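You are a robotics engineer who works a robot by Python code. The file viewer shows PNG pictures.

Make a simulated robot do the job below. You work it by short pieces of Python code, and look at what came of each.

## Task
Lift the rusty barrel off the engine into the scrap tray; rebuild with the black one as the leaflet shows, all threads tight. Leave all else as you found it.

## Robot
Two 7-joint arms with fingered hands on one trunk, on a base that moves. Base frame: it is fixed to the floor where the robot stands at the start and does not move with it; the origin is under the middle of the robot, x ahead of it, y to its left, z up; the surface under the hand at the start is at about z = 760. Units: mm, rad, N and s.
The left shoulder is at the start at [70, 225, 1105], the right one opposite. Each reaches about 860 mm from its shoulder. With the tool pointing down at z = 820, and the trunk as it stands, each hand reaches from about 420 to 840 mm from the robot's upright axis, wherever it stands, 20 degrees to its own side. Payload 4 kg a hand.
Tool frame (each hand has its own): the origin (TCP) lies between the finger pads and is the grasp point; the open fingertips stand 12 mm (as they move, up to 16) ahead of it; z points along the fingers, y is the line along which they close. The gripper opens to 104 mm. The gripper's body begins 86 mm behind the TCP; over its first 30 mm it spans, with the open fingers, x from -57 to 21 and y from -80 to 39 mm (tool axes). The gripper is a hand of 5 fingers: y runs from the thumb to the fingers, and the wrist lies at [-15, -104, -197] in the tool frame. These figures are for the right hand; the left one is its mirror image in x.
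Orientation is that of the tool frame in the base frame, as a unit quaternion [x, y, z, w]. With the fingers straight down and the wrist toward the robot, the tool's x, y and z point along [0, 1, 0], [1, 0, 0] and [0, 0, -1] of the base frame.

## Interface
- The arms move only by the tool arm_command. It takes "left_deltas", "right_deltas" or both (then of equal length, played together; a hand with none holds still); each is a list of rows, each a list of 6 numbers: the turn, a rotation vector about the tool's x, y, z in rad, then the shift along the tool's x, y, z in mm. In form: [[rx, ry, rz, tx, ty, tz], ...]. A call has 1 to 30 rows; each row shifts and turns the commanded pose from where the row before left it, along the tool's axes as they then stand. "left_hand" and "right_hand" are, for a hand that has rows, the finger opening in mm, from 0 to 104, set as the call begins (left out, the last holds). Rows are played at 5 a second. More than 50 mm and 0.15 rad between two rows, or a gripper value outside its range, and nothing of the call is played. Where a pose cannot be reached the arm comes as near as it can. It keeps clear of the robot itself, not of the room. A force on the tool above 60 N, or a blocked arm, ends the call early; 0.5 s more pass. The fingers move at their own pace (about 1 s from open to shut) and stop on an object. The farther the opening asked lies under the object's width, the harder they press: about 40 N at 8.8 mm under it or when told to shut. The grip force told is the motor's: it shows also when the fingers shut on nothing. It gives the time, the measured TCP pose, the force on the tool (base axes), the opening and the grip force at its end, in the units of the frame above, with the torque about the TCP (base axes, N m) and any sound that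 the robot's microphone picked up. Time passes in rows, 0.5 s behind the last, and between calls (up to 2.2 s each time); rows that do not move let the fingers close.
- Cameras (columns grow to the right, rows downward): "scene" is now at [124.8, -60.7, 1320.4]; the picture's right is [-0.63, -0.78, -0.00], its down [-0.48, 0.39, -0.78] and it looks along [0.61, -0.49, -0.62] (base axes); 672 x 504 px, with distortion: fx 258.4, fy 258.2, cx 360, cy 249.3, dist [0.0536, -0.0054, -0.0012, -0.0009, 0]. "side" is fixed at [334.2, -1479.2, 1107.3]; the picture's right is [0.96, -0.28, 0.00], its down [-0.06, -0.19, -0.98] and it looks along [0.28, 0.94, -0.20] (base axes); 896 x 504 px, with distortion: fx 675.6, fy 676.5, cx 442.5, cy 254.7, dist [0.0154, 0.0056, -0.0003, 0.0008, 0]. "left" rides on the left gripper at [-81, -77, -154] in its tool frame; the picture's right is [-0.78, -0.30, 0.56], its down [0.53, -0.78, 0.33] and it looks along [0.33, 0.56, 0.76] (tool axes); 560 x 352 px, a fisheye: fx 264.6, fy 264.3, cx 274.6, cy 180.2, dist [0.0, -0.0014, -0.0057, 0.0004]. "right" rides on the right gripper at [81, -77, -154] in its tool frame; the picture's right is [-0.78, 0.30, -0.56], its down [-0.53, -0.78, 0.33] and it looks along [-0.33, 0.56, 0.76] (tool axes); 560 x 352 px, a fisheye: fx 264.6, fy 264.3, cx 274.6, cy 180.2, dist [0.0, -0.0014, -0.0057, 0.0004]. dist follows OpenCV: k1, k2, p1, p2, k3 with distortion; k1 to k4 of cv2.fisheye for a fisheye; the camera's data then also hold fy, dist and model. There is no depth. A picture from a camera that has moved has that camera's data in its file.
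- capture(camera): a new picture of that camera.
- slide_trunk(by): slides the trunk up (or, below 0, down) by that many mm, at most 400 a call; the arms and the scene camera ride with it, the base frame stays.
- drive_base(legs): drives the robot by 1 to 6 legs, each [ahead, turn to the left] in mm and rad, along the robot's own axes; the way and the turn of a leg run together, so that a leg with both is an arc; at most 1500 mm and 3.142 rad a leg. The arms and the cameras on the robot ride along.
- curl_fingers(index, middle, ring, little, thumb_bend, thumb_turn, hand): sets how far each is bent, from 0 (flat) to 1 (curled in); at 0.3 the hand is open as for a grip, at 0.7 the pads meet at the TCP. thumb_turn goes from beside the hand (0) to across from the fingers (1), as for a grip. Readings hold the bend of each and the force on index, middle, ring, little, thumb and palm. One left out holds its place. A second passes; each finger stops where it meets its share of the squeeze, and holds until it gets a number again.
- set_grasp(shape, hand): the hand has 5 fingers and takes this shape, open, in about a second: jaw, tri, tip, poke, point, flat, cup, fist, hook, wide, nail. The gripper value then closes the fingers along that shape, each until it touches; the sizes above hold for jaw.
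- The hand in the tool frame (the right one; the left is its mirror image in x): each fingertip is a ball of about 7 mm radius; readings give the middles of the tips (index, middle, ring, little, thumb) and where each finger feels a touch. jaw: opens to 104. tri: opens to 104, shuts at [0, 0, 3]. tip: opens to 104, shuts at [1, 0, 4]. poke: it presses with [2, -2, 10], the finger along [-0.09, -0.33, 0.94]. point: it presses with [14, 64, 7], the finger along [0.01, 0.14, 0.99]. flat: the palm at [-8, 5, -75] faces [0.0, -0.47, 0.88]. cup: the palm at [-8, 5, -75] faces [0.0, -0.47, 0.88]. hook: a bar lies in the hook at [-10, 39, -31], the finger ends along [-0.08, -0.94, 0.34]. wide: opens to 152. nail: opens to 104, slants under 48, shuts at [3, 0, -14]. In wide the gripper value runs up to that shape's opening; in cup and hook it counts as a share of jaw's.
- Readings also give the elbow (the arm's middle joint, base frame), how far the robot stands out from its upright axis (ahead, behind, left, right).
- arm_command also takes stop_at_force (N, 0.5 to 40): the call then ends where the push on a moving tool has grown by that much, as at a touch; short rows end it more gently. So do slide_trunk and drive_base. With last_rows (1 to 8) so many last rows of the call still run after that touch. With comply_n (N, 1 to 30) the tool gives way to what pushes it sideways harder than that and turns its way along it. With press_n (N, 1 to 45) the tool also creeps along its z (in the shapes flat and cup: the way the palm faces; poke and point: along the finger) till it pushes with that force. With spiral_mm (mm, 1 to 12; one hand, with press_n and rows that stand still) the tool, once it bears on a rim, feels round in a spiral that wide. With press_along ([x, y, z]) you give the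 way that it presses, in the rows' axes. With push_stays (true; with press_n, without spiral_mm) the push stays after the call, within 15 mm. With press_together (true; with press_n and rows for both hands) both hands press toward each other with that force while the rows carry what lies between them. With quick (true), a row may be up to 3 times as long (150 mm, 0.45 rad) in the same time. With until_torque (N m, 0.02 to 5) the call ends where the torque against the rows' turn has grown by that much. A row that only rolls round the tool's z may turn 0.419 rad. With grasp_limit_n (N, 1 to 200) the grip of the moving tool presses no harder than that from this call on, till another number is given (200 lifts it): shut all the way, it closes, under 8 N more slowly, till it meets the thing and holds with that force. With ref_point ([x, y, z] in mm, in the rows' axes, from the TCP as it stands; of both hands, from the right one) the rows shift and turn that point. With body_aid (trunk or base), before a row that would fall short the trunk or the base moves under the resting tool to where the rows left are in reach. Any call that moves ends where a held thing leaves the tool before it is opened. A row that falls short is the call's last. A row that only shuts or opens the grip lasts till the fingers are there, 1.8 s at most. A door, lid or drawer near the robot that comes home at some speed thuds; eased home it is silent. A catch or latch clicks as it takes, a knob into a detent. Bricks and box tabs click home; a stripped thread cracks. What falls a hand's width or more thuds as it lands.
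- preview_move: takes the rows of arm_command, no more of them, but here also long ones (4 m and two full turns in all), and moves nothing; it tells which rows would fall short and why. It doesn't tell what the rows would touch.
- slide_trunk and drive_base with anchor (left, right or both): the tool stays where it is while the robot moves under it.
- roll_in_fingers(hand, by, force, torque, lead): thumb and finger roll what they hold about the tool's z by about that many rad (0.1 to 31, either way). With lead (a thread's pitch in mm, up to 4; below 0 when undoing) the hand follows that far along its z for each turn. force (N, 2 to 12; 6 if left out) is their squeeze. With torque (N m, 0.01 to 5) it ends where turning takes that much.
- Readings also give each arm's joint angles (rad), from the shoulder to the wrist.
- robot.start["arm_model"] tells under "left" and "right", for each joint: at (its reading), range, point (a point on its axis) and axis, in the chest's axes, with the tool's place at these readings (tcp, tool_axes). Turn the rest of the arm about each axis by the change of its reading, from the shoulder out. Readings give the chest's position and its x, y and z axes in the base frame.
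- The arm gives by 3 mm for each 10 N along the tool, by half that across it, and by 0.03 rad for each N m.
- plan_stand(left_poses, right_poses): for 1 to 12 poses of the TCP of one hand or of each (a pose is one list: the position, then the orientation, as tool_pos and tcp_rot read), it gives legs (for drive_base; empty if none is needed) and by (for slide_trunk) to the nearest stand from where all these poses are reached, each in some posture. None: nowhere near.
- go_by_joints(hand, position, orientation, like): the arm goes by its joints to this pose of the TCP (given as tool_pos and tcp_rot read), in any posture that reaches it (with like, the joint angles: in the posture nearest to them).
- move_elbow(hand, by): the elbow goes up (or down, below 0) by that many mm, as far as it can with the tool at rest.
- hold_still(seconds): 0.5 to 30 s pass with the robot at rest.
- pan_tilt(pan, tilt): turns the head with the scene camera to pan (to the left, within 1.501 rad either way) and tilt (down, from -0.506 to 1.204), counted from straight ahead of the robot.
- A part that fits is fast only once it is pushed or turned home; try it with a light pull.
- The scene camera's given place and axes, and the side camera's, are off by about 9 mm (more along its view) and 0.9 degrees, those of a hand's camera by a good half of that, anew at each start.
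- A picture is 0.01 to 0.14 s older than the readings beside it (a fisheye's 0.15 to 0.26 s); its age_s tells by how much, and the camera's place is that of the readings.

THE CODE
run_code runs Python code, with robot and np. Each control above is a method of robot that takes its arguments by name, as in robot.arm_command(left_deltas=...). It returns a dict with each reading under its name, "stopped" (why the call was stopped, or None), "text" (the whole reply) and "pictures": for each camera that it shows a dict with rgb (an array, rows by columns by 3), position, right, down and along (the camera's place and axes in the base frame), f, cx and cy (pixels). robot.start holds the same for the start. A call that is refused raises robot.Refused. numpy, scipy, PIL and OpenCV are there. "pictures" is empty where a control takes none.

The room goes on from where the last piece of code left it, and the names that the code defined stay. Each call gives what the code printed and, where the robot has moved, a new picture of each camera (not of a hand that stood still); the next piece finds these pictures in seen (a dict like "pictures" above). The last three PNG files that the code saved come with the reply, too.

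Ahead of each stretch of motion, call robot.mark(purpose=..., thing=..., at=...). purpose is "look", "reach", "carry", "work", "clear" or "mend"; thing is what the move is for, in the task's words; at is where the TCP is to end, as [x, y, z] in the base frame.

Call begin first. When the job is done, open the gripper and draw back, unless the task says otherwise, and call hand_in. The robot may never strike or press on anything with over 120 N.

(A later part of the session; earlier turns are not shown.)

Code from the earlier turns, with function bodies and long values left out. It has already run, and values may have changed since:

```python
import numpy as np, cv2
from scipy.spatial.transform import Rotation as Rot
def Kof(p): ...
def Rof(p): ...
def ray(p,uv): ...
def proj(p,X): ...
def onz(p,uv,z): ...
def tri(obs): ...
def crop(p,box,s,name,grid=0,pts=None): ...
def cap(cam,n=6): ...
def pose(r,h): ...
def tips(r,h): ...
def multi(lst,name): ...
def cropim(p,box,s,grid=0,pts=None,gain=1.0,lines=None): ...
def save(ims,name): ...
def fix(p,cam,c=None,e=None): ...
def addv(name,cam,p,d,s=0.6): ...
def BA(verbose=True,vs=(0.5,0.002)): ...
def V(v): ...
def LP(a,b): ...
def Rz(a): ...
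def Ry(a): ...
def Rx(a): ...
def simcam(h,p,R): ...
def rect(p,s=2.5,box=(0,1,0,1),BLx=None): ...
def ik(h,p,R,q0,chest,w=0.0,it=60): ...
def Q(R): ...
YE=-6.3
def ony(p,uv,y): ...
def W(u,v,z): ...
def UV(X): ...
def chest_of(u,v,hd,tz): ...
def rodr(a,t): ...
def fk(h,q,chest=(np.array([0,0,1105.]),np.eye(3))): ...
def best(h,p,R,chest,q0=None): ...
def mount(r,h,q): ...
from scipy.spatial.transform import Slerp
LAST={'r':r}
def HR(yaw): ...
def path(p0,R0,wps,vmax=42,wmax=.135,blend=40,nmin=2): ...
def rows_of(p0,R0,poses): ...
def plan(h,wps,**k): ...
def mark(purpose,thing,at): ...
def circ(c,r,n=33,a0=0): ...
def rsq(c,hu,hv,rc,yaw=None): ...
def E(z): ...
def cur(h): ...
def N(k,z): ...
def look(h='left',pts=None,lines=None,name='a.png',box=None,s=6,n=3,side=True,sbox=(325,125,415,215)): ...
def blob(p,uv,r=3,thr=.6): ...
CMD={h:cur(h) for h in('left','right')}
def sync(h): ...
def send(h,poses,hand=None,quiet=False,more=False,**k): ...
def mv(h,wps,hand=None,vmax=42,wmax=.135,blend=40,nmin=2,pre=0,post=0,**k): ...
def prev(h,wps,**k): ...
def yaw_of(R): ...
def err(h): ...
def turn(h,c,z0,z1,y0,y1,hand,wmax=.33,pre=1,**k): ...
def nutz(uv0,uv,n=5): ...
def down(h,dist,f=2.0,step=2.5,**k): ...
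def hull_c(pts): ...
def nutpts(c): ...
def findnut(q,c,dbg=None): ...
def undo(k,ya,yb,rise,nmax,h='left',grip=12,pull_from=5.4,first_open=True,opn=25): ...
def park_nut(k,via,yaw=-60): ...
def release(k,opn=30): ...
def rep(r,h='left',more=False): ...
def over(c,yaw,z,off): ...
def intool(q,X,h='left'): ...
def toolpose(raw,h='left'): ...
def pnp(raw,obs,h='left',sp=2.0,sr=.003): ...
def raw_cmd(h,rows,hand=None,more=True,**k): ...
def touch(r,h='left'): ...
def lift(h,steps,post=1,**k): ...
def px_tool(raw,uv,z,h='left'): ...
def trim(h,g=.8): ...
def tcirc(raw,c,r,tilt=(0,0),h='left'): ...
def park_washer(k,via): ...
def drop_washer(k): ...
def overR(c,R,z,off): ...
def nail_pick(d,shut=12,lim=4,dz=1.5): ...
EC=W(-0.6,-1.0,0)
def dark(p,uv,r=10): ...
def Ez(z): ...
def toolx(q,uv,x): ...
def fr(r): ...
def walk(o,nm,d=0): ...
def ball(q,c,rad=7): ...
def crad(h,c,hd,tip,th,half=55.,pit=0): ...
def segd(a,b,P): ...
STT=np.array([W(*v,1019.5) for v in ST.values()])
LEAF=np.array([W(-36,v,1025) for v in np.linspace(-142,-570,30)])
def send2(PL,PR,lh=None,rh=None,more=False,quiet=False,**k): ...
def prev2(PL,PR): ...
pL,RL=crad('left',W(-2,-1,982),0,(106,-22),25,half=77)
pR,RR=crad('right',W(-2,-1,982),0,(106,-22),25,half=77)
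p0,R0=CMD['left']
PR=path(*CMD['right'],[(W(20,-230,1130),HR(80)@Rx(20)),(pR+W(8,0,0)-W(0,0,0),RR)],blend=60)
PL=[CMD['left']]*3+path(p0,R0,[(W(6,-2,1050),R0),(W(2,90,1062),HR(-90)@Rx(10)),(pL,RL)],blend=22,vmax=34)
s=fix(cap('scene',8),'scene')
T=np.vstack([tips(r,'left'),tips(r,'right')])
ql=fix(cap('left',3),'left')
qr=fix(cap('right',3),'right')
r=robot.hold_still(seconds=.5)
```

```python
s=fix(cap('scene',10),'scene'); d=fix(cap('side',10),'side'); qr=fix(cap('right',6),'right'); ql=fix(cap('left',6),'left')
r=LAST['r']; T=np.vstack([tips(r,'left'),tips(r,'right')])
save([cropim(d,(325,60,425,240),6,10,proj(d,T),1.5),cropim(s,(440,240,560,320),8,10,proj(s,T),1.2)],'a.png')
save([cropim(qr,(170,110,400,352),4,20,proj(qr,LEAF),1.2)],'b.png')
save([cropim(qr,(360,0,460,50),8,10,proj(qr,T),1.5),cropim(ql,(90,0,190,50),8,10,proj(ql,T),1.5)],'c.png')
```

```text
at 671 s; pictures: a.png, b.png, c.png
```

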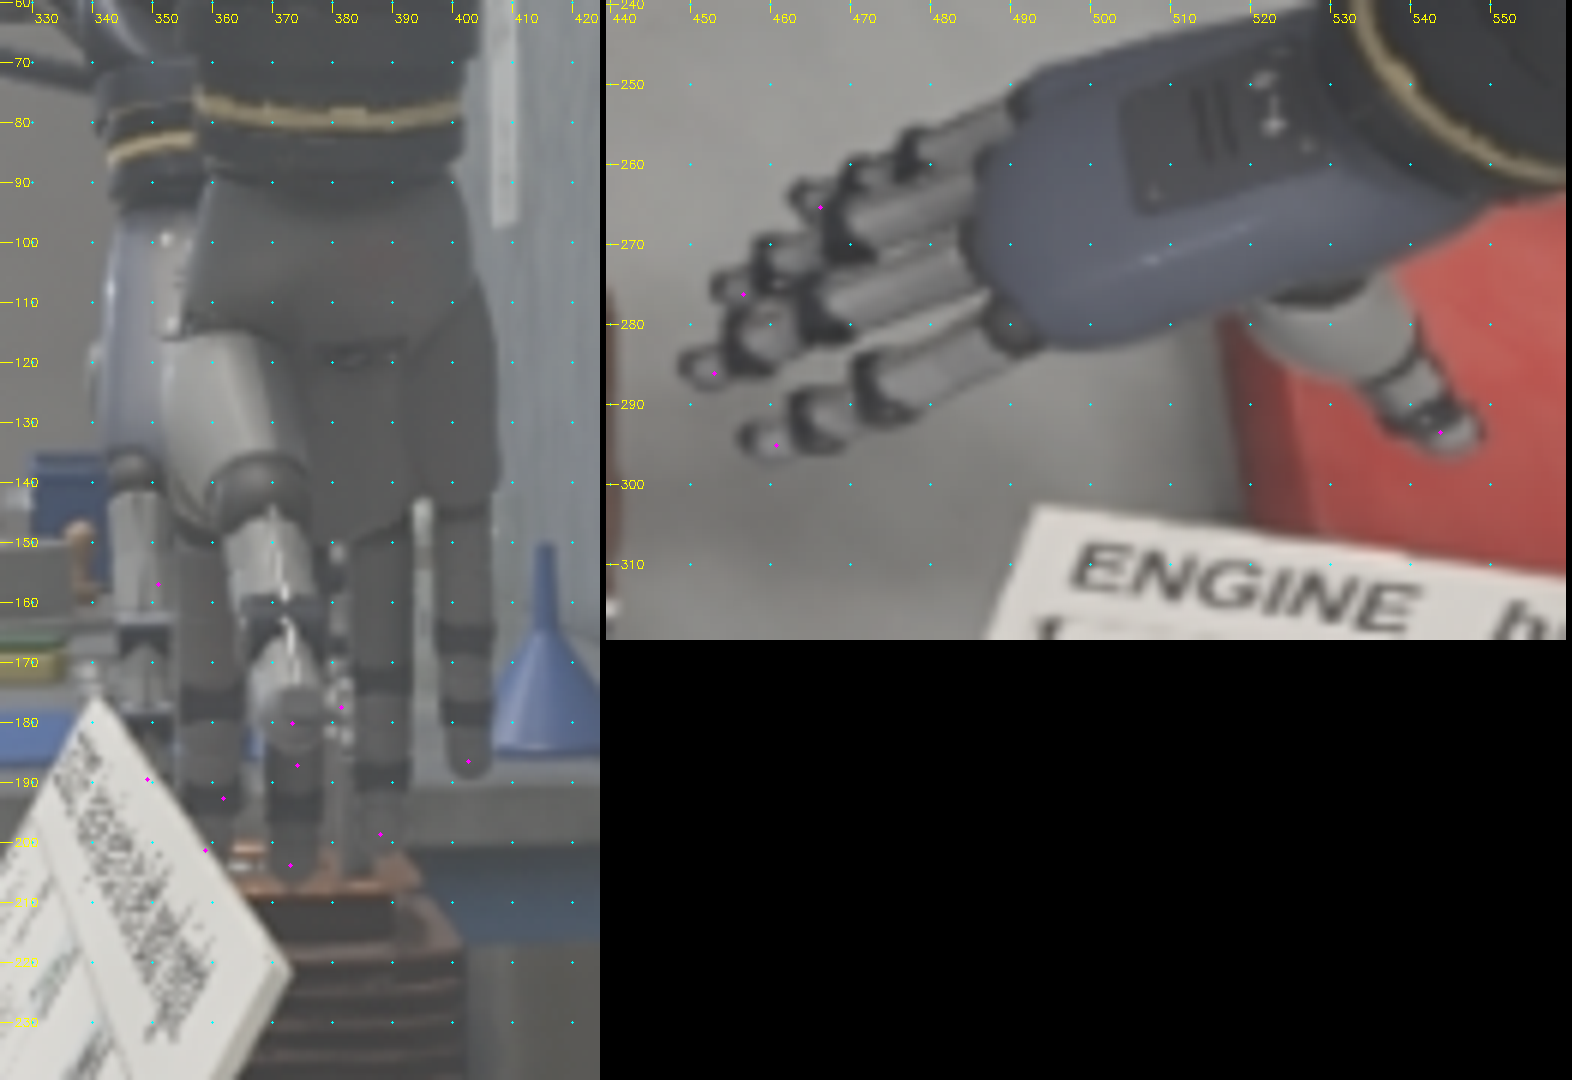

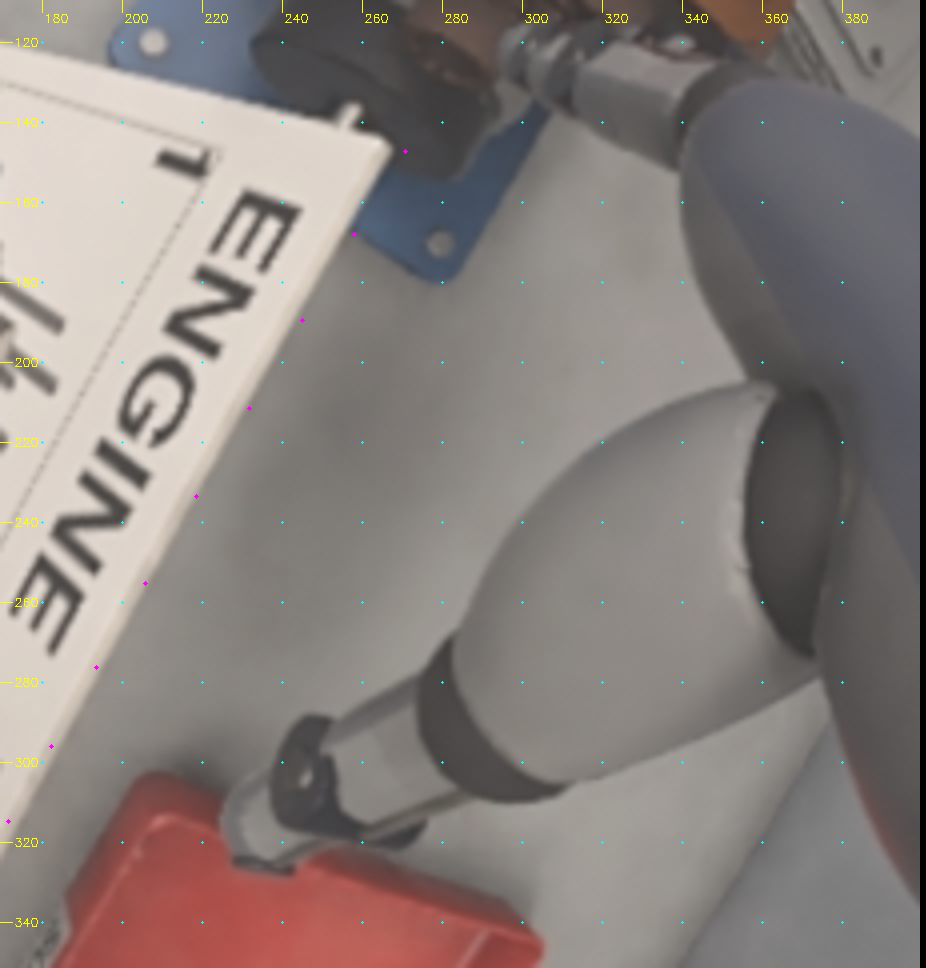

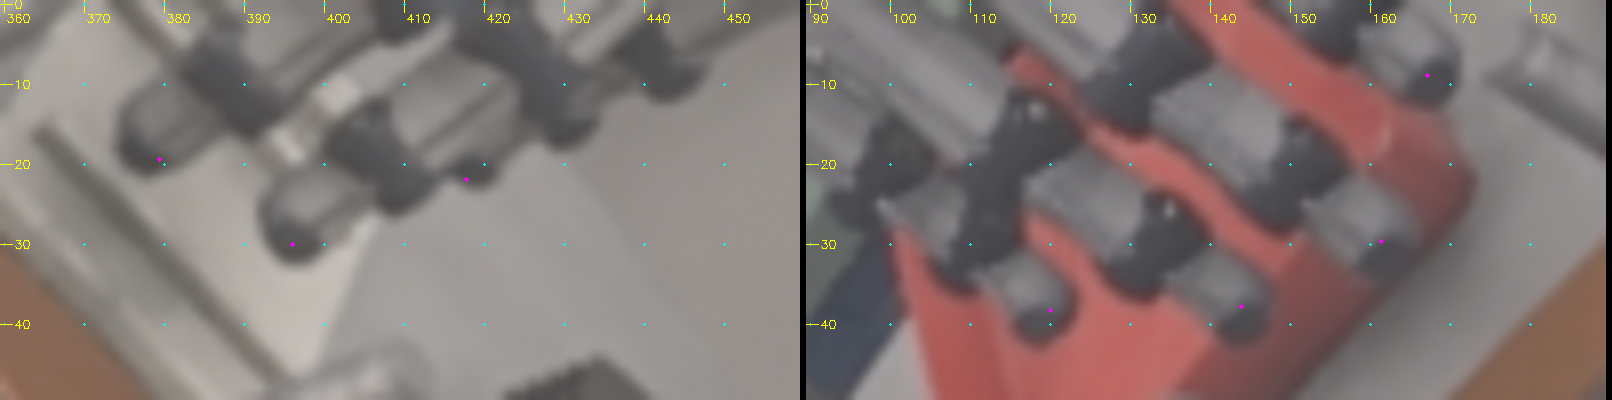

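```python
p,R=cur('right')
for nm,a,b in (('tip',(358.7,201.5),(460.6,295)),('dip',(358.5,192),(465.5,292.3)),('pip',(359,177),(474.5,288.3)),('mcp',(360,150),(490,280)),('tmcp',(368.5,140),(539,286)),('tmeta',(361.5,124),(529,279)),('tip',(371.5,163),(542.5,291))):
    X,e=tri([(d,a),(s,b)]); print(nm,UV(X),R.T@(X-p),e)
X,e=tri([(d,(340.3,175.5)),(s,(493.3,302.5)),(qr,(267,146))]); print(UV(X),e)
for uv in ((267,146),(230,210),(190,277),(171,312)): print(UV(onz(qr,uv,X[2])))
```

```text
tip [-10.23 -94.83 983.07] [ 10.04  91.37 -17.68] [array([ 0.2, -0.1]), array([-0. ,  0.1])]
dip [ -10.01 -100.11  997.94] [  9.81  80.33 -28.95] [array([ 0.4, -0.2]), array([-0. ,  0.3])]
pip [  -9.32 -110.28 1020.73] [  9.09  61.51 -45.34] [array([ 0.4, -0.2]), array([-0. ,  0.3])]
mcp [  -7.59 -124.6  1060.08] [  7.32  31.97 -75.02] [array([ 0.5, -0.3]), array([-0.1,  0.4])]
tmcp [  -5.62 -204.97 1073.85] [  5.35 -46.74 -53.69] [array([-3.1,  2. ]), array([ 0.5, -2.6])]
tmeta [ -10.26 -175.95 1095.08] [  9.96 -29.34 -85.16] [array([-1.4,  1. ]), array([ 0.3, -1.3])]
tip [  -1.97 -225.9  1047.01] [  1.75 -54.43 -20.53] [array([-1.7,  1. ]), array([ 0.2, -1.3])]
[ -37.33 -142.33 1025.76] [array([0.1, 0. ]), array([0.2, 0.8]), array([2.4, 0.5])]
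[ -38.72 -142.95 1025.76]
[ -37.61 -186.   1025.76]
[ -37.91 -231.77 1025.76]
[ -37.42 -258.06 1025.76]
at 671 s; pictures: none, as the robot has not moved
```

```python
CR=dict(index=0.0,middle=0.95,ring=0.035,little=0.0,thumb_bend=0.2,thumb_turn=1.0)
for h in ('left','right'):
    r=robot.curl_fingers(hand=h,**CR); LAST['r']=r; print(h,r[h+'_bend'],r[h+'_fingertips'])
r=robot.move_elbow(hand='right',by=-170); rep(r,'right',True)
for h in ('left','right'):
    print(h,r[h+'_bend'],r[h+'_fingertips'],r[h+'_finger forces']); print(np.round([UV(t) for t in tips(r,h)],1).tolist(),UV(CMD[h][0]),UV(cur(h)[0]))
```

```text
left [0.11, 0.16, 0.03, 0.13, 0.29, 0.98] [[-10.1, 83.9, -11.2], [12.5, 81.7, -1.5], [32.0, 95.5, -21.3], [50.6, 68.4, -27.3], [0.8, -68.4, -0.5]]
right [0.0, 0.53, 0.03, 0.0, 0.26, 0.98] [[11.5, 95.6, -24.3], [-10.9, 25.2, 9.5], [-32.9, 94.5, -21.3], [-53.0, 75.4, -36.0], [-0.2, -68.5, -0.9]]
t 674.9 right uvz [   0.63 -185.15 1004.9 ] rpy [ 2.9  24.71 90.48] F [-0.65  0.43 -0.4 ] M [-0.01 -0.01  0.02] gap 149.7 grip 0.1 stop: None
    ['right hand out of reach, approached as far as the arm can: row 1']
    ff [0.0, 0.0, 0.1, 0.1, 0.0, 0.0] tips [11.9, 94.3, -22.1] [1.0, -67.9, -1.9] q [-1.164, 2.25, 0.712, 2.023, 1.733, -0.812, -0.66] elbow [-140.9  -405.92 1399.7 ] chest z 1327.6 []
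left [0.01, 0.44, 0.03, 0.13, 0.22, 0.98] [[-12.0, 96.2, -24.4], [9.6, 39.7, 6.9], [32.0, 95.5, -21.3], [50.5, 68.4, -26.5], [0.1, -68.1, -2.5]] [0.0, 0.0, 0.1, 0.1, 0.1, 0.1]
[[-17.7, 83.8, 986.1], [3.7, 148.3, 981.7], [26.3, 85.9, 983.6], [44.7, 108.3, 999.8], [-6.1, 241.9, 1035.9]] [  -4.5   181.37 1006.86] [  -6.28  180.35 1005.55]
right [0.0, 0.84, 0.03, 0.0, 0.22, 0.97] [[11.9, 94.3, -22.1], [-8.3, -18.9, -22.8], [-32.9, 94.5, -21.3], [-54.7, 77.3, -36.0], [1.0, -67.9, -1.9]] [0.0, 0.0, 0.1, 0.1, 0.0, 0.0]
[[-11.0, -90.3, 985.3], [8.9, -192.7, 1033.5], [33.8, -90.5, 984.5], [55.6, -100.0, 1005.1], [-0.5, -246.0, 1035.2]] [   3.5  -183.37 1006.86] [  -0.25 -185.08 1005.46]
at 675 s; pictures: scene, right, left, side
```

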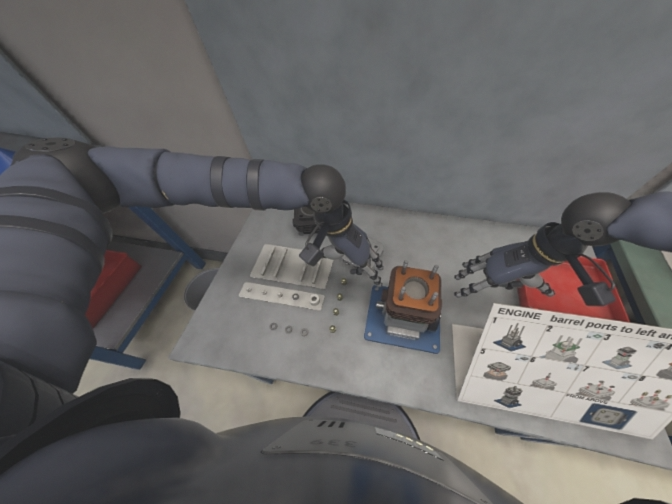

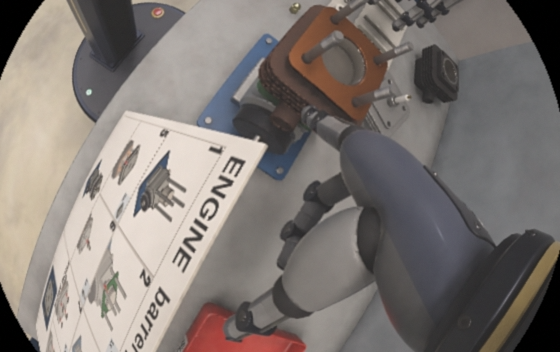

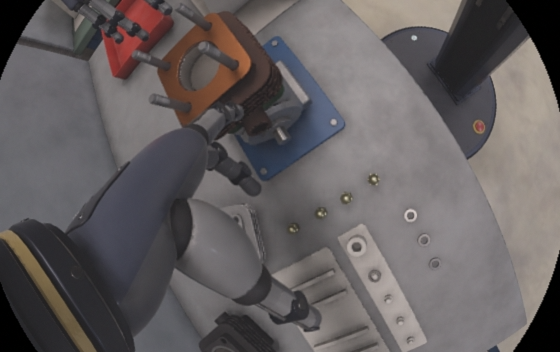

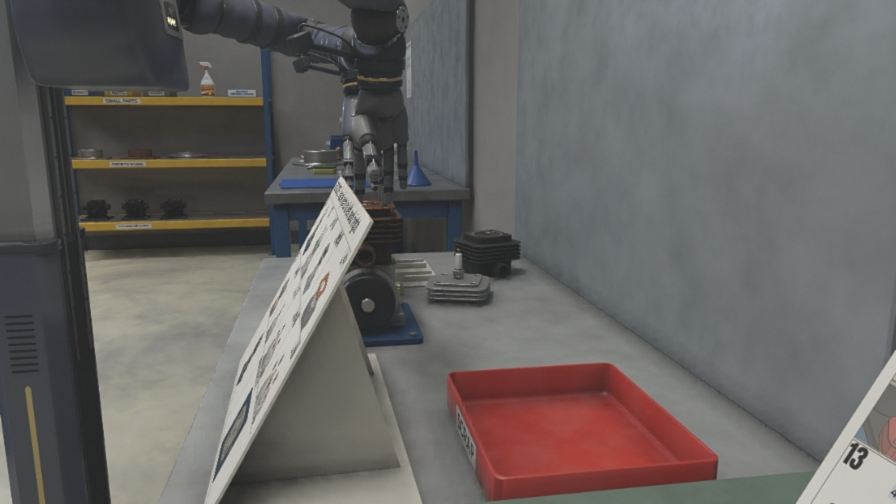

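```python
r=LAST['r']; CH=(np.array(r['chest position']),np.array(r['chest axes']).T); q0=np.array(r['right_joint angles'])
print(UV(fk('right',q0,CH)[0]))
TH=11; TIP=np.array([11.,94.7,-22.2])
def crad(h,c,hd,half,th=TH,du=6.):
    s=1 if h=='left' else -1
    R=HR(hd-90*s)@Rx(th); t=np.array(c)+Rz(YE+hd)@np.array([du,s*half,0])
    return t-R@(TIP*[s,1,1]),R
def handpts(h,p,R):
    s=1 if h=='right' else -1
    P=np.array([[12,95,-22],[-33,95,-22],[-54,76,-36],[0,-68,-2],[5,-47,-54],[10,-29,-85],[7,32,-75],[81,-77,-154],[-10,20,0],[-15,-104,-197]])*[s,1,1]; return p+P@R.T
for zt,hf in ((985,75),(1080,100),(1120,140)):
  pT,RT=crad('right',W(-.6,-1,zt),0,hf); m,qT,pts=best('right',pT,RT,CH); print('target',UV(pT),m,qT,UV(pts[3]))
  for t in np.linspace(0,1,9):
    P_,R_,pts,_=fk('right',q0+(qT-q0)*t,CH); H=handpts('right',P_,R_)
    print('  %.2f'%t,np.round(UV(P_)),'el',np.round(UV(pts[3])),'zmin',H[:,2].min().round(),'leaf',np.linalg.norm(H[:,None]-LEAF,axis=2).min().round(),'stud',np.linalg.norm(H[:,None]-STT,axis=2).min().round())
```

```text
[   1.6  -186.55 1005.71]
target [  -5.6  -173.2   981.28] 0.5315742643939507 [ 0.43  0.93 -0.56  1.98  1.38 -1.48 -0.89] [-242.87 -412.81 1146.89]
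  0.00 [   2. -187. 1006.] el [-139. -405. 1400.] zmin 985.0 leaf 39.0 stud 67.0
  0.12 [   5. -272. 1029.] el [-195. -438. 1412.] zmin 1000.0 leaf 50.0 stud 148.0
  0.25 [ -10. -334. 1040.] el [-249. -463. 1402.] zmin 1009.0 leaf 41.0 stud 210.0
  0.38 [ -32. -367. 1036.] el [-295. -479. 1372.] zmin 1006.0 leaf 21.0 stud 244.0
  0.50 [ -50. -371. 1019.] el [-324. -484. 1327.] zmin 995.0 leaf 16.0 stud 247.0
  0.62 [ -55. -348.  997.] el [-334. -481. 1275.] zmin 980.0 leaf 29.0 stud 224.0
  0.75 [ -46. -302.  979.] el [-323. -467. 1222.] zmin 969.0 leaf 16.0 stud 179.0
  0.88 [ -28. -242.  972.] el [-291. -444. 1177.] zmin 967.0 leaf 11.0 stud 120.0
  1.00 [  -6. -173.  981.] el [-243. -413. 1147.] zmin 977.0 leaf 32.0 stud 55.0
target [  -5.6  -198.2  1076.28] 0.47314062991422245 [ 0.68  1.1  -0.61  2.04  1.63 -1.53 -0.82] [-231.11 -444.02 1213.11]
  0.00 [   2. -187. 1006.] el [-139. -405. 1400.] zmin 985.0 leaf 39.0 stud 67.0
  0.12 [   6. -266. 1039.] el [-192. -435. 1420.] zmin 1011.0 leaf 47.0 stud 140.0
  0.25 [  -7. -322. 1062.] el [-245. -458. 1417.] zmin 1032.0 leaf 44.0 stud 197.0
  0.38 [ -25. -351. 1070.] el [-290. -474. 1394.] zmin 1043.0 leaf 38.0 stud 229.0
  0.50 [ -39. -354. 1067.] el [-318. -483. 1357.] zmin 1045.0 leaf 32.0 stud 231.0
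  0.62 [ -43. -334. 1059.] el [-326. -484. 1312.] zmin 1046.0 leaf 29.0 stud 209.0
  0.75 [ -36. -297. 1055.] el [-312. -478. 1267.] zmin 1049.0 leaf 29.0 stud 170.0
  0.88 [ -22. -250. 1060.] el [-279. -464. 1232.] zmin 1055.0 leaf 41.0 stud 126.0
  1.00 [  -6. -198. 1076.] el [-231. -444. 1213.] zmin 1072.0 leaf 63.0 stud 90.0
target [  -5.6  -238.2  1116.28] 0.5187237530547871 [ 0.94  1.28 -0.83  1.99  1.83 -1.48 -0.92] [-248.51 -466.94 1274.12]
  0.00 [   2. -187. 1006.] el [-139. -405. 1400.] zmin 985.0 leaf 39.0 stud 67.0
  0.12 [  10. -267. 1045.] el [-191. -431. 1428.] zmin 1016.0 leaf 48.0 stud 141.0
  0.25 [  -1. -325. 1075.] el [-244. -452. 1433.] zmin 1044.0 leaf 53.0 stud 202.0
  0.38 [ -19. -357. 1091.] el [-289. -468. 1418.] zmin 1062.0 leaf 55.0 stud 238.0
  0.50 [ -33. -364. 1093.] el [-319. -479. 1387.] zmin 1072.0 leaf 56.0 stud 245.0
  0.62 [ -37. -349. 1091.] el [-329. -484. 1349.] zmin 1078.0 leaf 59.0 stud 230.0
  0.75 [ -32. -318. 1090.] el [-319. -484. 1312.] zmin 1085.0 leaf 63.0 stud 200.0
  0.88 [ -19. -279. 1099.] el [-290. -478. 1285.] zmin 1094.0 leaf 75.0 stud 169.0
  1.00 [  -6. -238. 1116.] el [-249. -467. 1274.] zmin 1112.0 leaf 96.0 stud 147.0
at 675 s; pictures: none, as the robot has not moved
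```

```python
trim('right',1.0); trim('left',1.0)
pA,RA=crad('right',W(12,-1,1105),0,105,th=18)
qA,e1,e2,_=ik('right',pA,RA,q0,CH); print(qA,e1,e2)
pT,RT=crad('right',W(4,-1,1090),0,95); m,qT,pts=best('right',pT,RT,CH); print('target',UV(pT),m,qT,UV(pts[3]))
for t in np.linspace(0,1,7):
    P_,R_,pts,_=fk('right',qA+(qT-qA)*t,CH); H=handpts('right',P_,R_)
    print('  %.2f'%t,np.round(UV(P_)),'el',np.round(UV(pts[3])),'zmin',H[:,2].min().round(),'leaf',np.linalg.norm(H[:,None]-LEAF,axis=2).min().round(),'stud',np.linalg.norm(H[:,None]-STT,axis=2).min().round())
prev('right',[(pA,RA)])
```

```text
[-0.92  2.07  0.79  2.02  2.03 -1.05 -0.89] 0.002504663277309937 7.22866133438463e-06
target [  -1.   -193.2  1086.28] 0.4810454034397598 [ 0.77  1.1  -0.68  2.03  1.66 -1.53 -0.8 ] [-222.39 -444.23 1222.78]
  0.00 [   7. -203. 1113.] el [-201. -439. 1420.] zmin 1105.0 leaf 93.0 stud 112.0
  0.17 [  -4. -277. 1126.] el [-261. -463. 1413.] zmin 1113.0 leaf 95.0 stud 176.0
  0.33 [ -24. -316. 1122.] el [-305. -479. 1381.] zmin 1111.0 leaf 90.0 stud 209.0
  0.50 [ -36. -320. 1105.] el [-325. -484. 1332.] zmin 1100.0 leaf 76.0 stud 207.0
  0.67 [ -34. -294. 1087.] el [-316. -480. 1281.] zmin 1083.0 leaf 61.0 stud 178.0
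  0.83 [ -20. -247. 1080.] el [-279. -467. 1240.] zmin 1076.0 leaf 59.0 stud 134.0
  1.00 [  -1. -193. 1086.] el [-222. -444. 1223.] zmin 1082.0 leaf 73.0 stud 94.0
4 every row is in reach
at 675 s; pictures: scene, side
```

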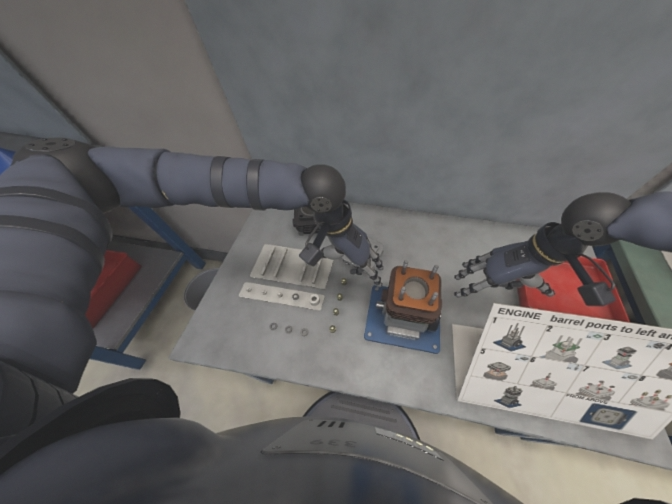

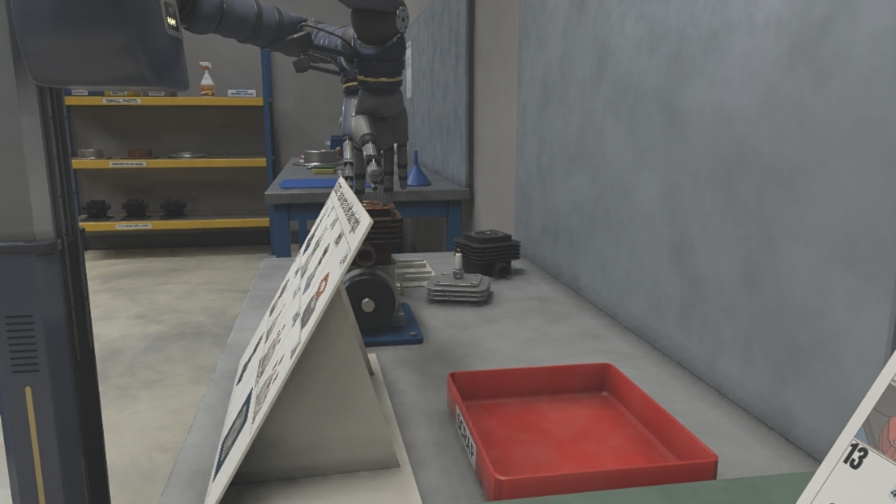

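```python
pT,RT=crad('right',W(4,-1,1105),0,95); m,qT,pts=best('right',pT,RT,CH)
mark('mend','right arm posture',pT)
r=mv('right',[(pA,RA)],more=True)
r=robot.go_by_joints(hand='right',position=[float(x) for x in pT],orientation=[float(x) for x in Rot.from_matrix(RT).as_quat()],like=[float(x) for x in qT]); rep(r,'right',True); CMD['right']=(pT,RT)
print(UV(cur('right')[0]),UV(pT))
def tp(r):
    for h in ('left','right'): print('  ',h,r[h+'_bend'],'ff',r[h+'_finger forces'],np.round([UV(t) for t in tips(r,h)[[0,2,1,4]]],1).tolist(),touch(r,h))
tp(r)
```

```text
t 676.2 right uvz [   9.6  -202.57 1113.1 ] rpy [ 1.76 18.   90.43] F [-0.31 -0.84  0.3 ] M [-0.01 -0.    0.01] gap 150.2 grip 0.0 stop: None
    ff [0.1, 0.0, 0.0, 0.0, 0.0, 0.0] tips [11.6, 96.0, -23.3] [1.0, -67.9, -1.9] q [-0.806, 2.14, 0.635, 2.014, 2.114, -0.974, -0.946] elbow [-198.76 -426.79 1442.7 ] chest z 1324.4 ['f: [2.618, -1.571]']
t 680.0 right uvz [  -0.57 -193.43 1101.5 ] rpy [ 1.18 10.97 89.96] F [0.13 0.62 0.4 ] M [0.02 0.03 0.02] gap 149.5 grip 0.1 stop: None
    ff [0.0, 0.1, 0.0, 0.1, 0.0, 0.1] tips [10.5, 94.5, -23.3] [1.0, -67.9, -1.9] q [0.826, 1.11, -0.7, 2.033, 1.696, -1.543, -0.784] elbow [-216.97 -444.09 1230.6 ] chest z 1325.0 []
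[  -1.45 -193.11 1101.71] [  -1.   -193.2  1101.28]
   left [0.01, 0.89, 0.03, 0.13, 0.2, 0.98] ff [0.0, 0.1, 0.1, 0.0, 0.0, 0.0] [[-17.9, 83.4, 986.5], [26.1, 85.5, 984.0], [2.2, 183.4, 1044.2], [-6.3, 241.5, 1036.3]] []
   right [0.0, 0.95, 0.03, 0.0, 0.21, 0.98] ff [0.0, 0.1, 0.0, 0.1, 0.0, 0.1] [[-10.8, -96.2, 1106.3], [32.6, -96.7, 1104.4], [7.9, -194.7, 1152.6], [-1.7, -259.7, 1116.4]] []
at 680 s; pictures: scene, right, side
```

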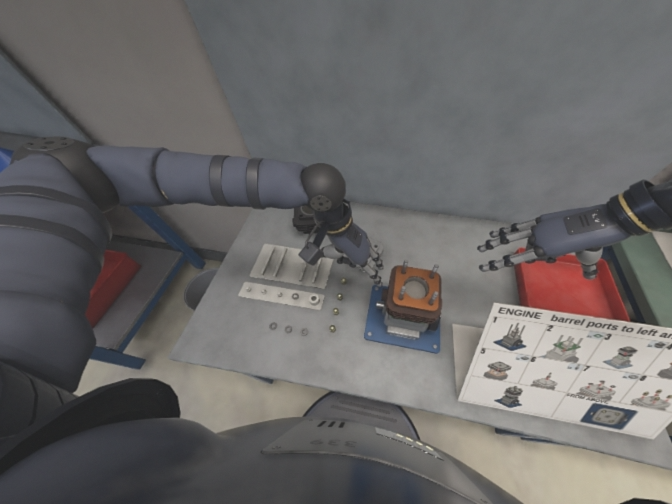

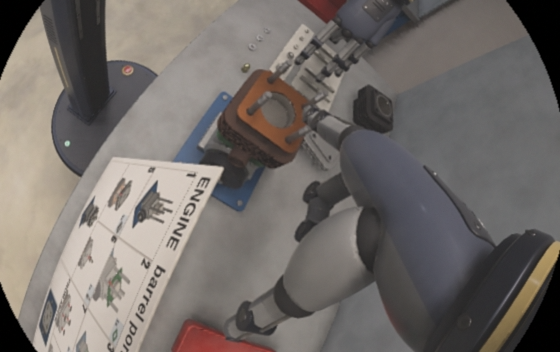

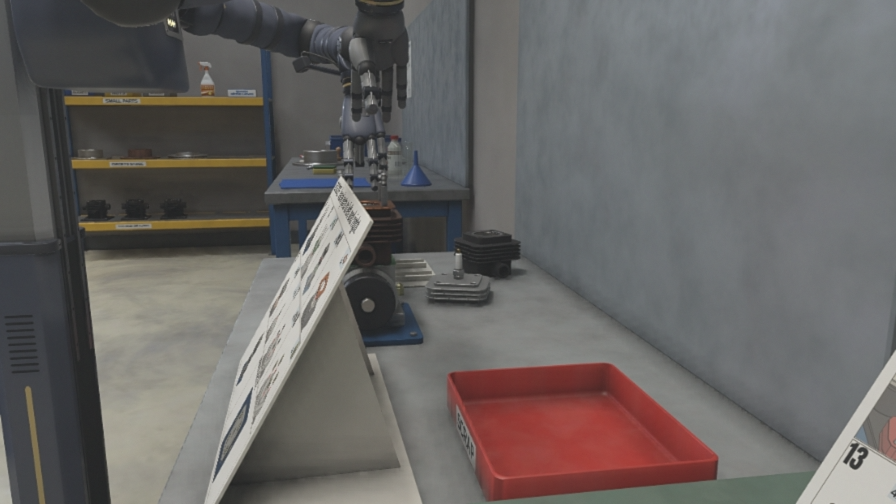

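```python
for h in ('left','right'): r=robot.curl_fingers(hand=h,ring=0.018); LAST['r']=r
TIP=np.array([10.5,95.8,-23.0]); GC=np.array([-.6,-1.])
def cp(c,hd,half,th=TH,du=6.): return crad('left',c,hd,half,th,du),crad('right',c,hd,half,th,du)
def path2(wps,vmax=30,blend=30,wmax=.1,pre=0,post=0,nmin=2):
    """wps: list of (left pose,right pose); common timing"""
    seg=[]; a=(CMD['left'],CMD['right']); A=[a]+list(wps)
    for i in range(len(wps)):
        seg.append(max([1e-3]+[max(np.linalg.norm(A[i+1][j][0]-A[i][j][0]),Rot.from_matrix(A[i][j][1].T@A[i+1][j][1]).magnitude()*vmax/wmax) for j in (0,1)]))
    s=np.r_[0,np.cumsum(seg)]; n=nmin
    while True:
        w=np.minimum(np.minimum(np.arange(1,n+1)/3.,np.arange(n,0,-1)/3.),1.)
        if s[-1]*w.max()/w.sum()<=vmax: break
        n+=1
    out=[]
    for j in (0,1):
        Pa=np.array([x[j][0] for x in A]); sl=Slerp(s,Rot.from_matrix([x[j][1] for x in A]))
        lin=lambda t:np.array([np.interp(t,s,Pa[:,k]) for k in range(3)])
        def at(t):
            t=min(max(t,0),s[-1])
            for i in range(1,len(s)-1):
                b=min(blend,seg[i-1]/2,seg[i]/2)
                if abs(t-s[i])<b:
                    w_=(t-s[i]+b)/(2*b); return (1-w_)**2*lin(s[i]-b)+2*w_*(1-w_)*Pa[i]+w_*w_*lin(s[i]+b),sl(t).as_matrix()
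            return lin(t),sl(t).as_matrix()
        P=[a[j]]*pre+[at(t) for t in np.cumsum(w)/w.sum()*s[-1]]; out.append(P+[P[-1]]*post)
    return out
wp=cp(W(*GC,963),0,66)
mark('reach','copper head gasket',wp[0][0])
PL,PR=path2([cp(W(*GC+[2,0],990),0,80),wp],post=1); prev2(PL,PR)
r=send2(PL,PR,more=True); tp(r)
for h in ('left','right'): print(h,UV(cur(h)[0])-UV(CMD[h][0]))
def look2(zg=967,name='a.png',lb=(170,70,300,180),n=3,sbox=(335,175,415,235),c=None,yaw=None):
    ql=fix(cap('left',n),'left'); qr=fix(cap('right',n),'right'); r=LAST['r']; T=np.vstack([tips(r,'left')[[0,2]],tips(r,'right')[[0,2]]])
    L=[rsq(np.r_[(EC if c is None else c)[:2],zg],49.7,49.7,13,yaw)]
    save([cropim(ql,(100,20,300,190),4,20,proj(ql,T),1.3,[proj(ql,l) for l in L]),cropim(qr,(250,20,450,190),4,20,proj(qr,T),1.3,[proj(qr,l) for l in L])],name)
    return ql,qr
ql,qr=look2()
```

```text
8 every row is in reach
left fingertips at the last pose, as now bent (base frame): [[512.0, -324.0, 965.0], [544.0, -224.0, 1008.0], [556.0, -328.0, 964.0], [577.0, -304.0, 973.0], [542.0, -161.0, 974.0]]
right fingertips at the last pose, as now bent (base frame): [[497.0, -456.0, 963.0], [506.0, -557.0, 1010.0], [541.0, -460.0, 962.0], [560.0, -478.0, 980.0], [490.0, -620.0, 974.0]]
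t 684.0 left uvz [ -3.8  165.68 959.  ] rpy [  1.31  11.07 -89.91] F [ 0.04 -0.4   0.5 ] M [0.03 0.   0.01] gap 150.6 grip 0.0 stop: None
    ff [0.1, 0.0, 0.0, 0.0, 0.1, 0.0] tips [-12.0, 96.2, -24.4] [0.1, -68.1, -2.5] q [1.183, 0.784, -1.602, 1.977, 1.361, -0.983, -0.391] elbow [-105.34  512.23 1230.9 ] chest z 1325.0 ['f: [2.967, -1.745]', 'f: [2.967, -2.967]']
t 684.0 right uvz [  -5.02 -164.05  956.  ] rpy [ 1.17 10.97 89.85] F [-0.25 -0.43  0.2 ] M [-0.01  0.01  0.02] gap 149.6 grip 0.1 stop: None
    ff [0.1, 0.0, 0.0, 0.0, 0.0, 0.0] tips [10.5, 94.5, -23.3] [1.0, -67.9, -1.9] q [0.579, 1.007, -0.843, 1.957, 1.417, -1.281, -0.871] elbow [-232.2  -428.27 1175.8 ] chest z 1325.0 ['f: [2.967, -1.745]', 'f: [2.967, -2.967]']
   left [0.01, 0.95, 0.01, 0.13, 0.2, 0.98] ff [0.1, 0.0, 0.0, 0.0, 0.1, 0.0] [[-15.9, 66.6, 964.3], [28.6, 65.7, 962.6], [5.5, 168.2, 1008.9], [-3.7, 232.0, 974.6]] []
   right [0.0, 0.95, 0.01, 0.0, 0.21, 0.99] ff [0.1, 0.0, 0.0, 0.0, 0.0, 0.0] [[-15.1, -66.8, 960.8], [28.7, -65.5, 959.1], [3.4, -165.3, 1007.1], [-6.3, -230.3, 970.9]] []
left [0.93 1.93 0.58]
right [-0.32  1.99 -2.34]
at 684 s; pictures: scene, right, left, side, a.png
```

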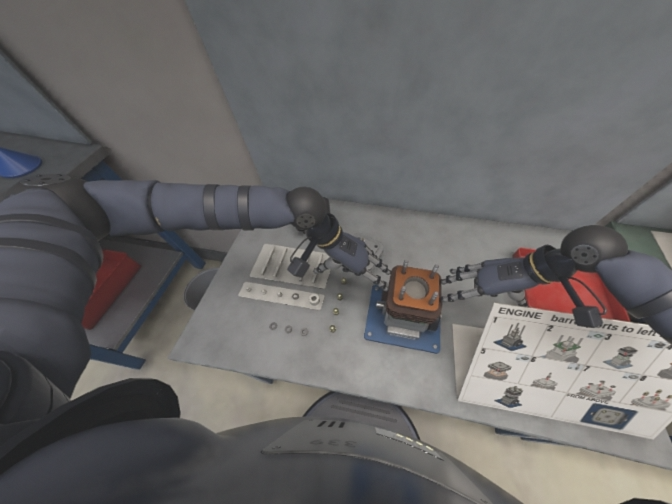

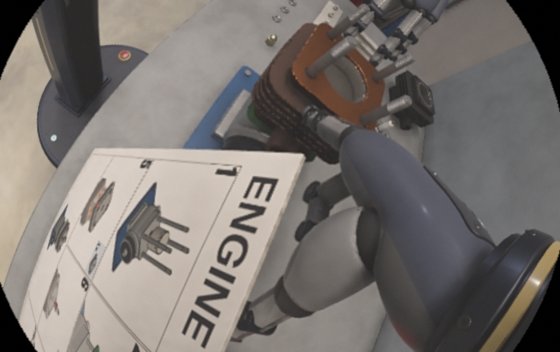

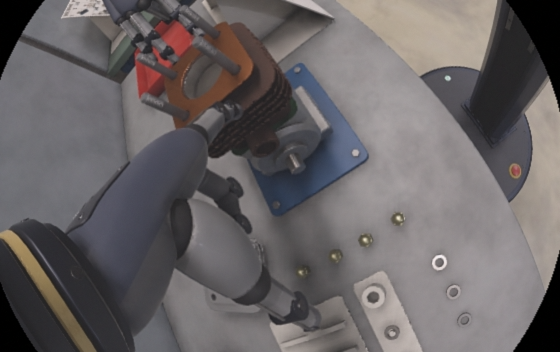

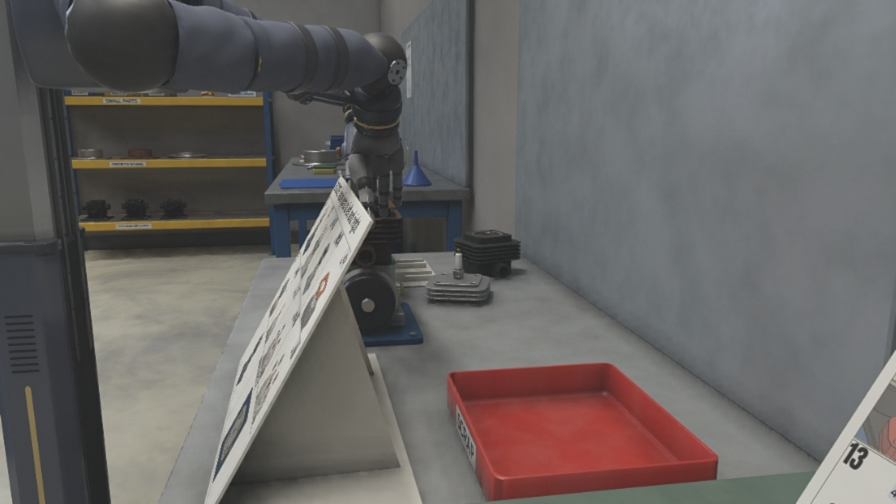

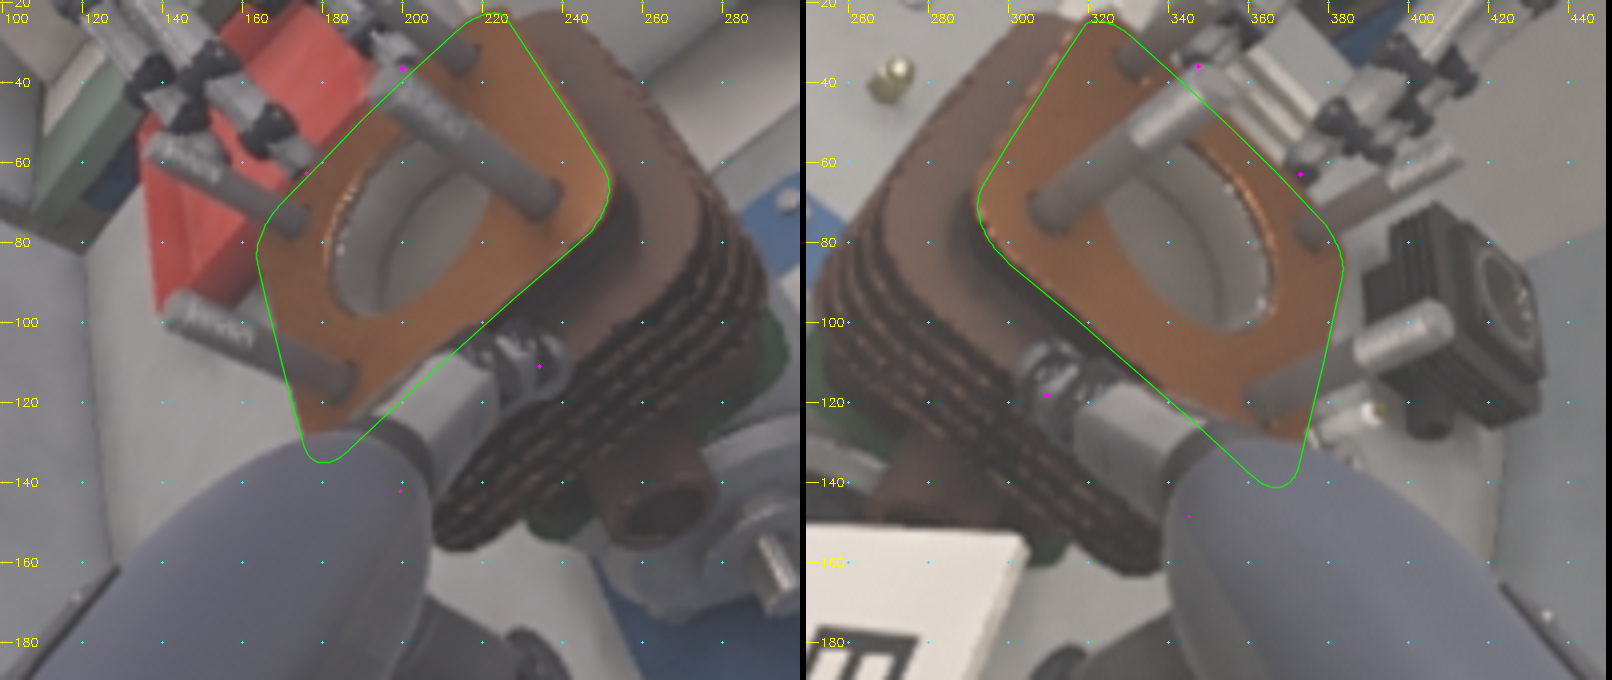

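```python
trim('left',.9); trim('right',.9)
wp=cp(W(*GC,960.2),0,55.3)
mark('reach','copper head gasket',wp[0][0])
PL,PR=path2([wp],vmax=6,post=2); r=send2(PL,PR); tp(r)
for h in ('left','right'): print(h,UV(cur(h)[0])-UV(CMD[h][0]))
ql,qr=look2()
```

```text
t 685.2 left uvz [ -4.1  152.06 956.4 ] rpy [  1.31  11.07 -89.91] F [-0.01  1.   -0.4 ] M [ 0.   -0.01 -0.01] gap 150.5 grip 0.1 stop: None
t 685.2 right uvz [  -4.09 -155.19  957.2 ] rpy [ 1.18 10.97 89.96] F [-0.18  0.68 -0.9 ] M [-0.01  0.02  0.01] gap 149.8 grip 0.0 stop: None
   left [0.01, 0.95, 0.01, 0.13, 0.2, 0.98] ff [0.4, 0.1, 0.0, 0.0, 0.0, 0.0] [[-16.2, 53.0, 961.7], [28.3, 52.1, 960.0], [5.2, 154.5, 1006.3], [-4.0, 218.4, 972.0]] []
   right [0.0, 0.95, 0.01, 0.0, 0.21, 0.99] ff [0.1, 0.0, 0.1, 0.1, 0.1, 0.0] [[-14.3, -58.0, 962.0], [29.5, -56.6, 960.3], [4.4, -156.5, 1008.3], [-5.3, -221.5, 972.1]] []
left [ 0.76 -0.96  0.99]
right [ 0.52 -0.74  1.76]
at 685 s; pictures: scene, right, left, side, a.png
```

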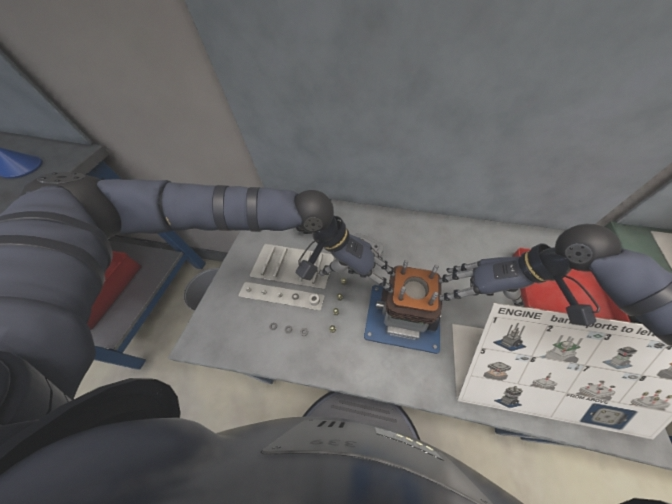

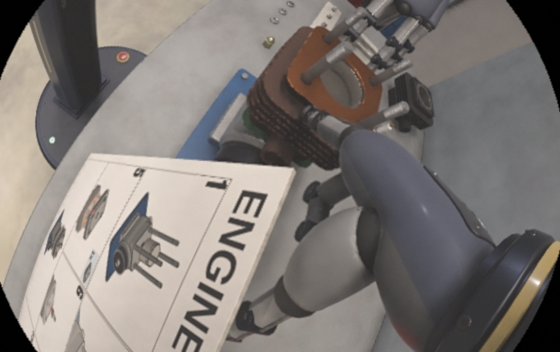

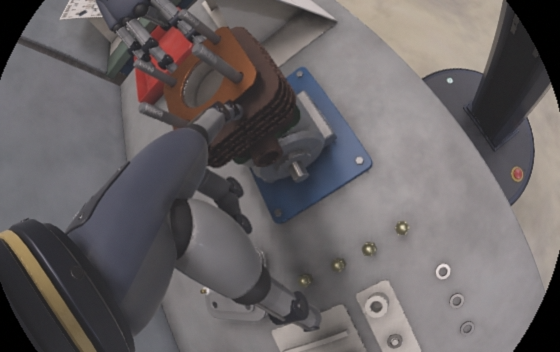

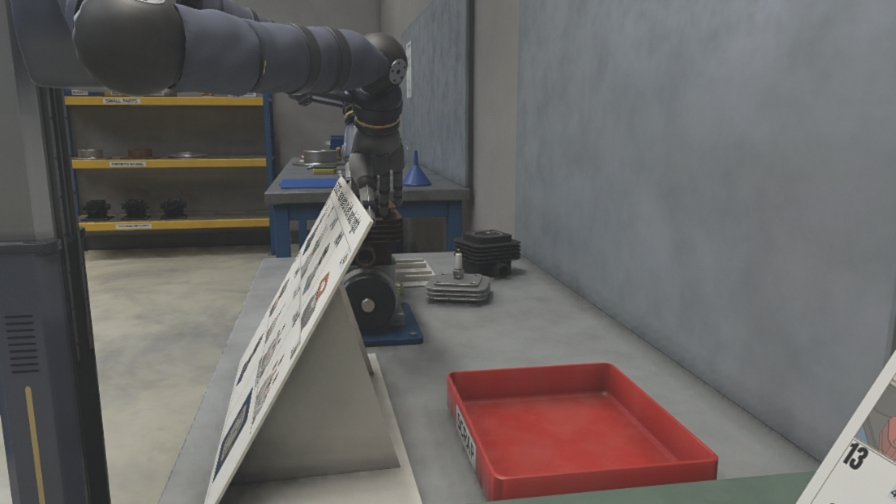

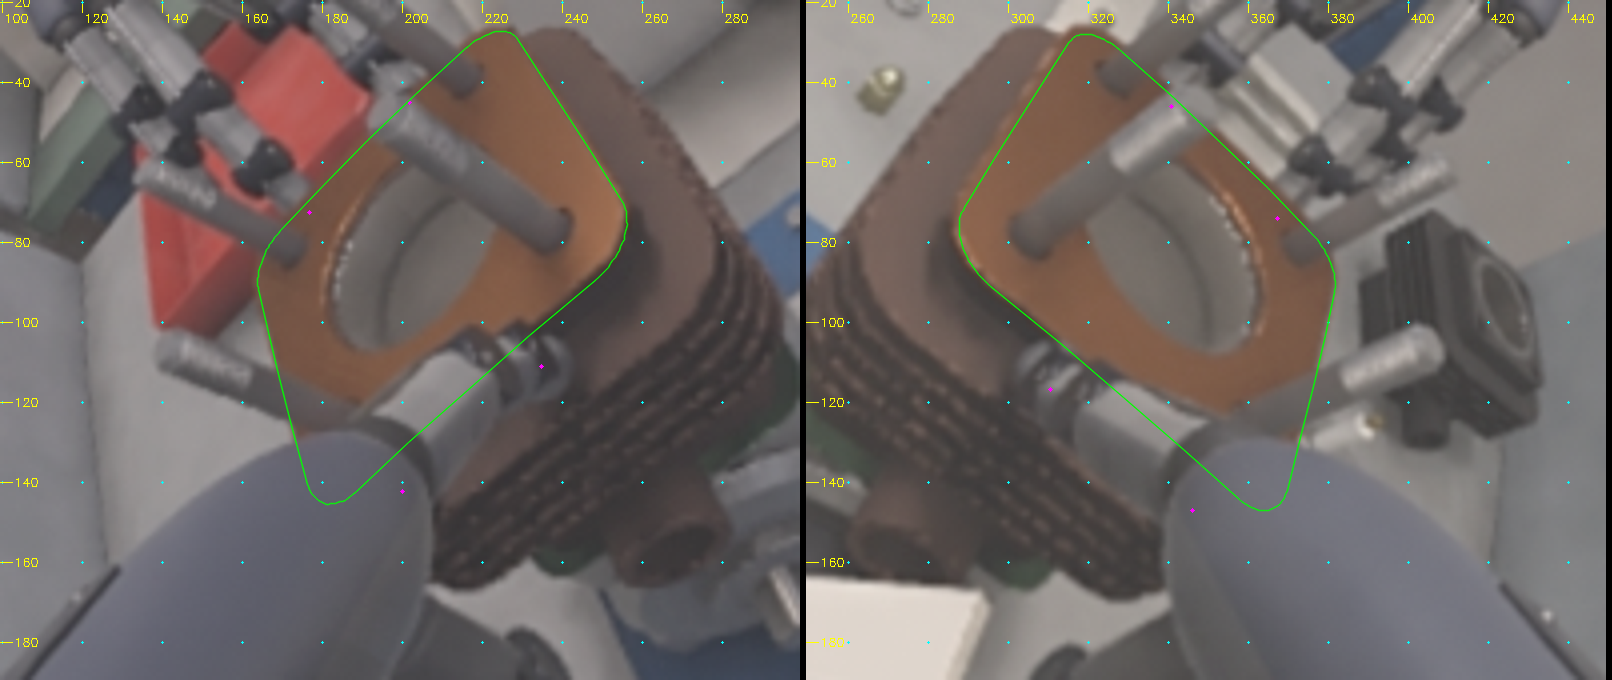

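```python
mark('carry','copper head gasket',cp(W(*GC,980),0,53)[0][0])
GC=np.array([-.6,-.3])
PL,PR=path2([cp(W(*GC,961),0,54.3),cp(W(*GC,968),0,54.0),cp(W(*GC,980),0,52.8)],vmax=4.5,post=2); r=send2(PL,PR); tp(r)
ql,qr=look2(988)
d=fix(cap('side',6),'side'); s=fix(cap('scene',6),'scene')
save([cropim(d,(340,165,415,235),8,10,None,1.4),cropim(s,(365,250,470,325),8,10,None,1.2)],'b.png')
```

```text
t 687.5 left uvz [ -5.79 151.88 976.2 ] rpy [  1.31  11.07 -89.91] F [ 0.3   1.84 -1.  ] M [ 0.05  0.01 -0.06] gap 150.1 grip 1.5 stop: None
t 687.5 right uvz [  -4.31 -153.2   977.7 ] rpy [ 1.18 10.97 89.96] F [ 0.51 -0.95 -0.2 ] M [-0.03  0.01  0.02] gap 149.2 grip 0.1 stop: None
   left [0.0, 0.95, 0.02, 0.13, 0.19, 0.98] ff [1.2, 0.0, 1.0, 0.0, 0.0, 0.1] [[-16.2, 53.0, 980.3], [25.5, 53.2, 979.8], [3.5, 154.4, 1026.1], [-5.7, 218.2, 991.8]] ['left_touch: [[-7.9, 101.8, -26.5], -, [27.6, 102.3, -21.8], -, -]']
   right [0.02, 0.95, 0.0, 0.0, 0.24, 0.99] ff [0.0, 0.0, 0.4, 0.0, 0.0, 0.1] [[-17.2, -55.9, 982.8], [27.2, -53.7, 980.4], [4.1, -154.5, 1028.8], [-5.5, -219.5, 992.6]] ['right_touch: [-, -, [-32.2, 95.6, -31.6], -, -]']
at 687 s; pictures: scene, right, left, side, a.png, b.png
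```

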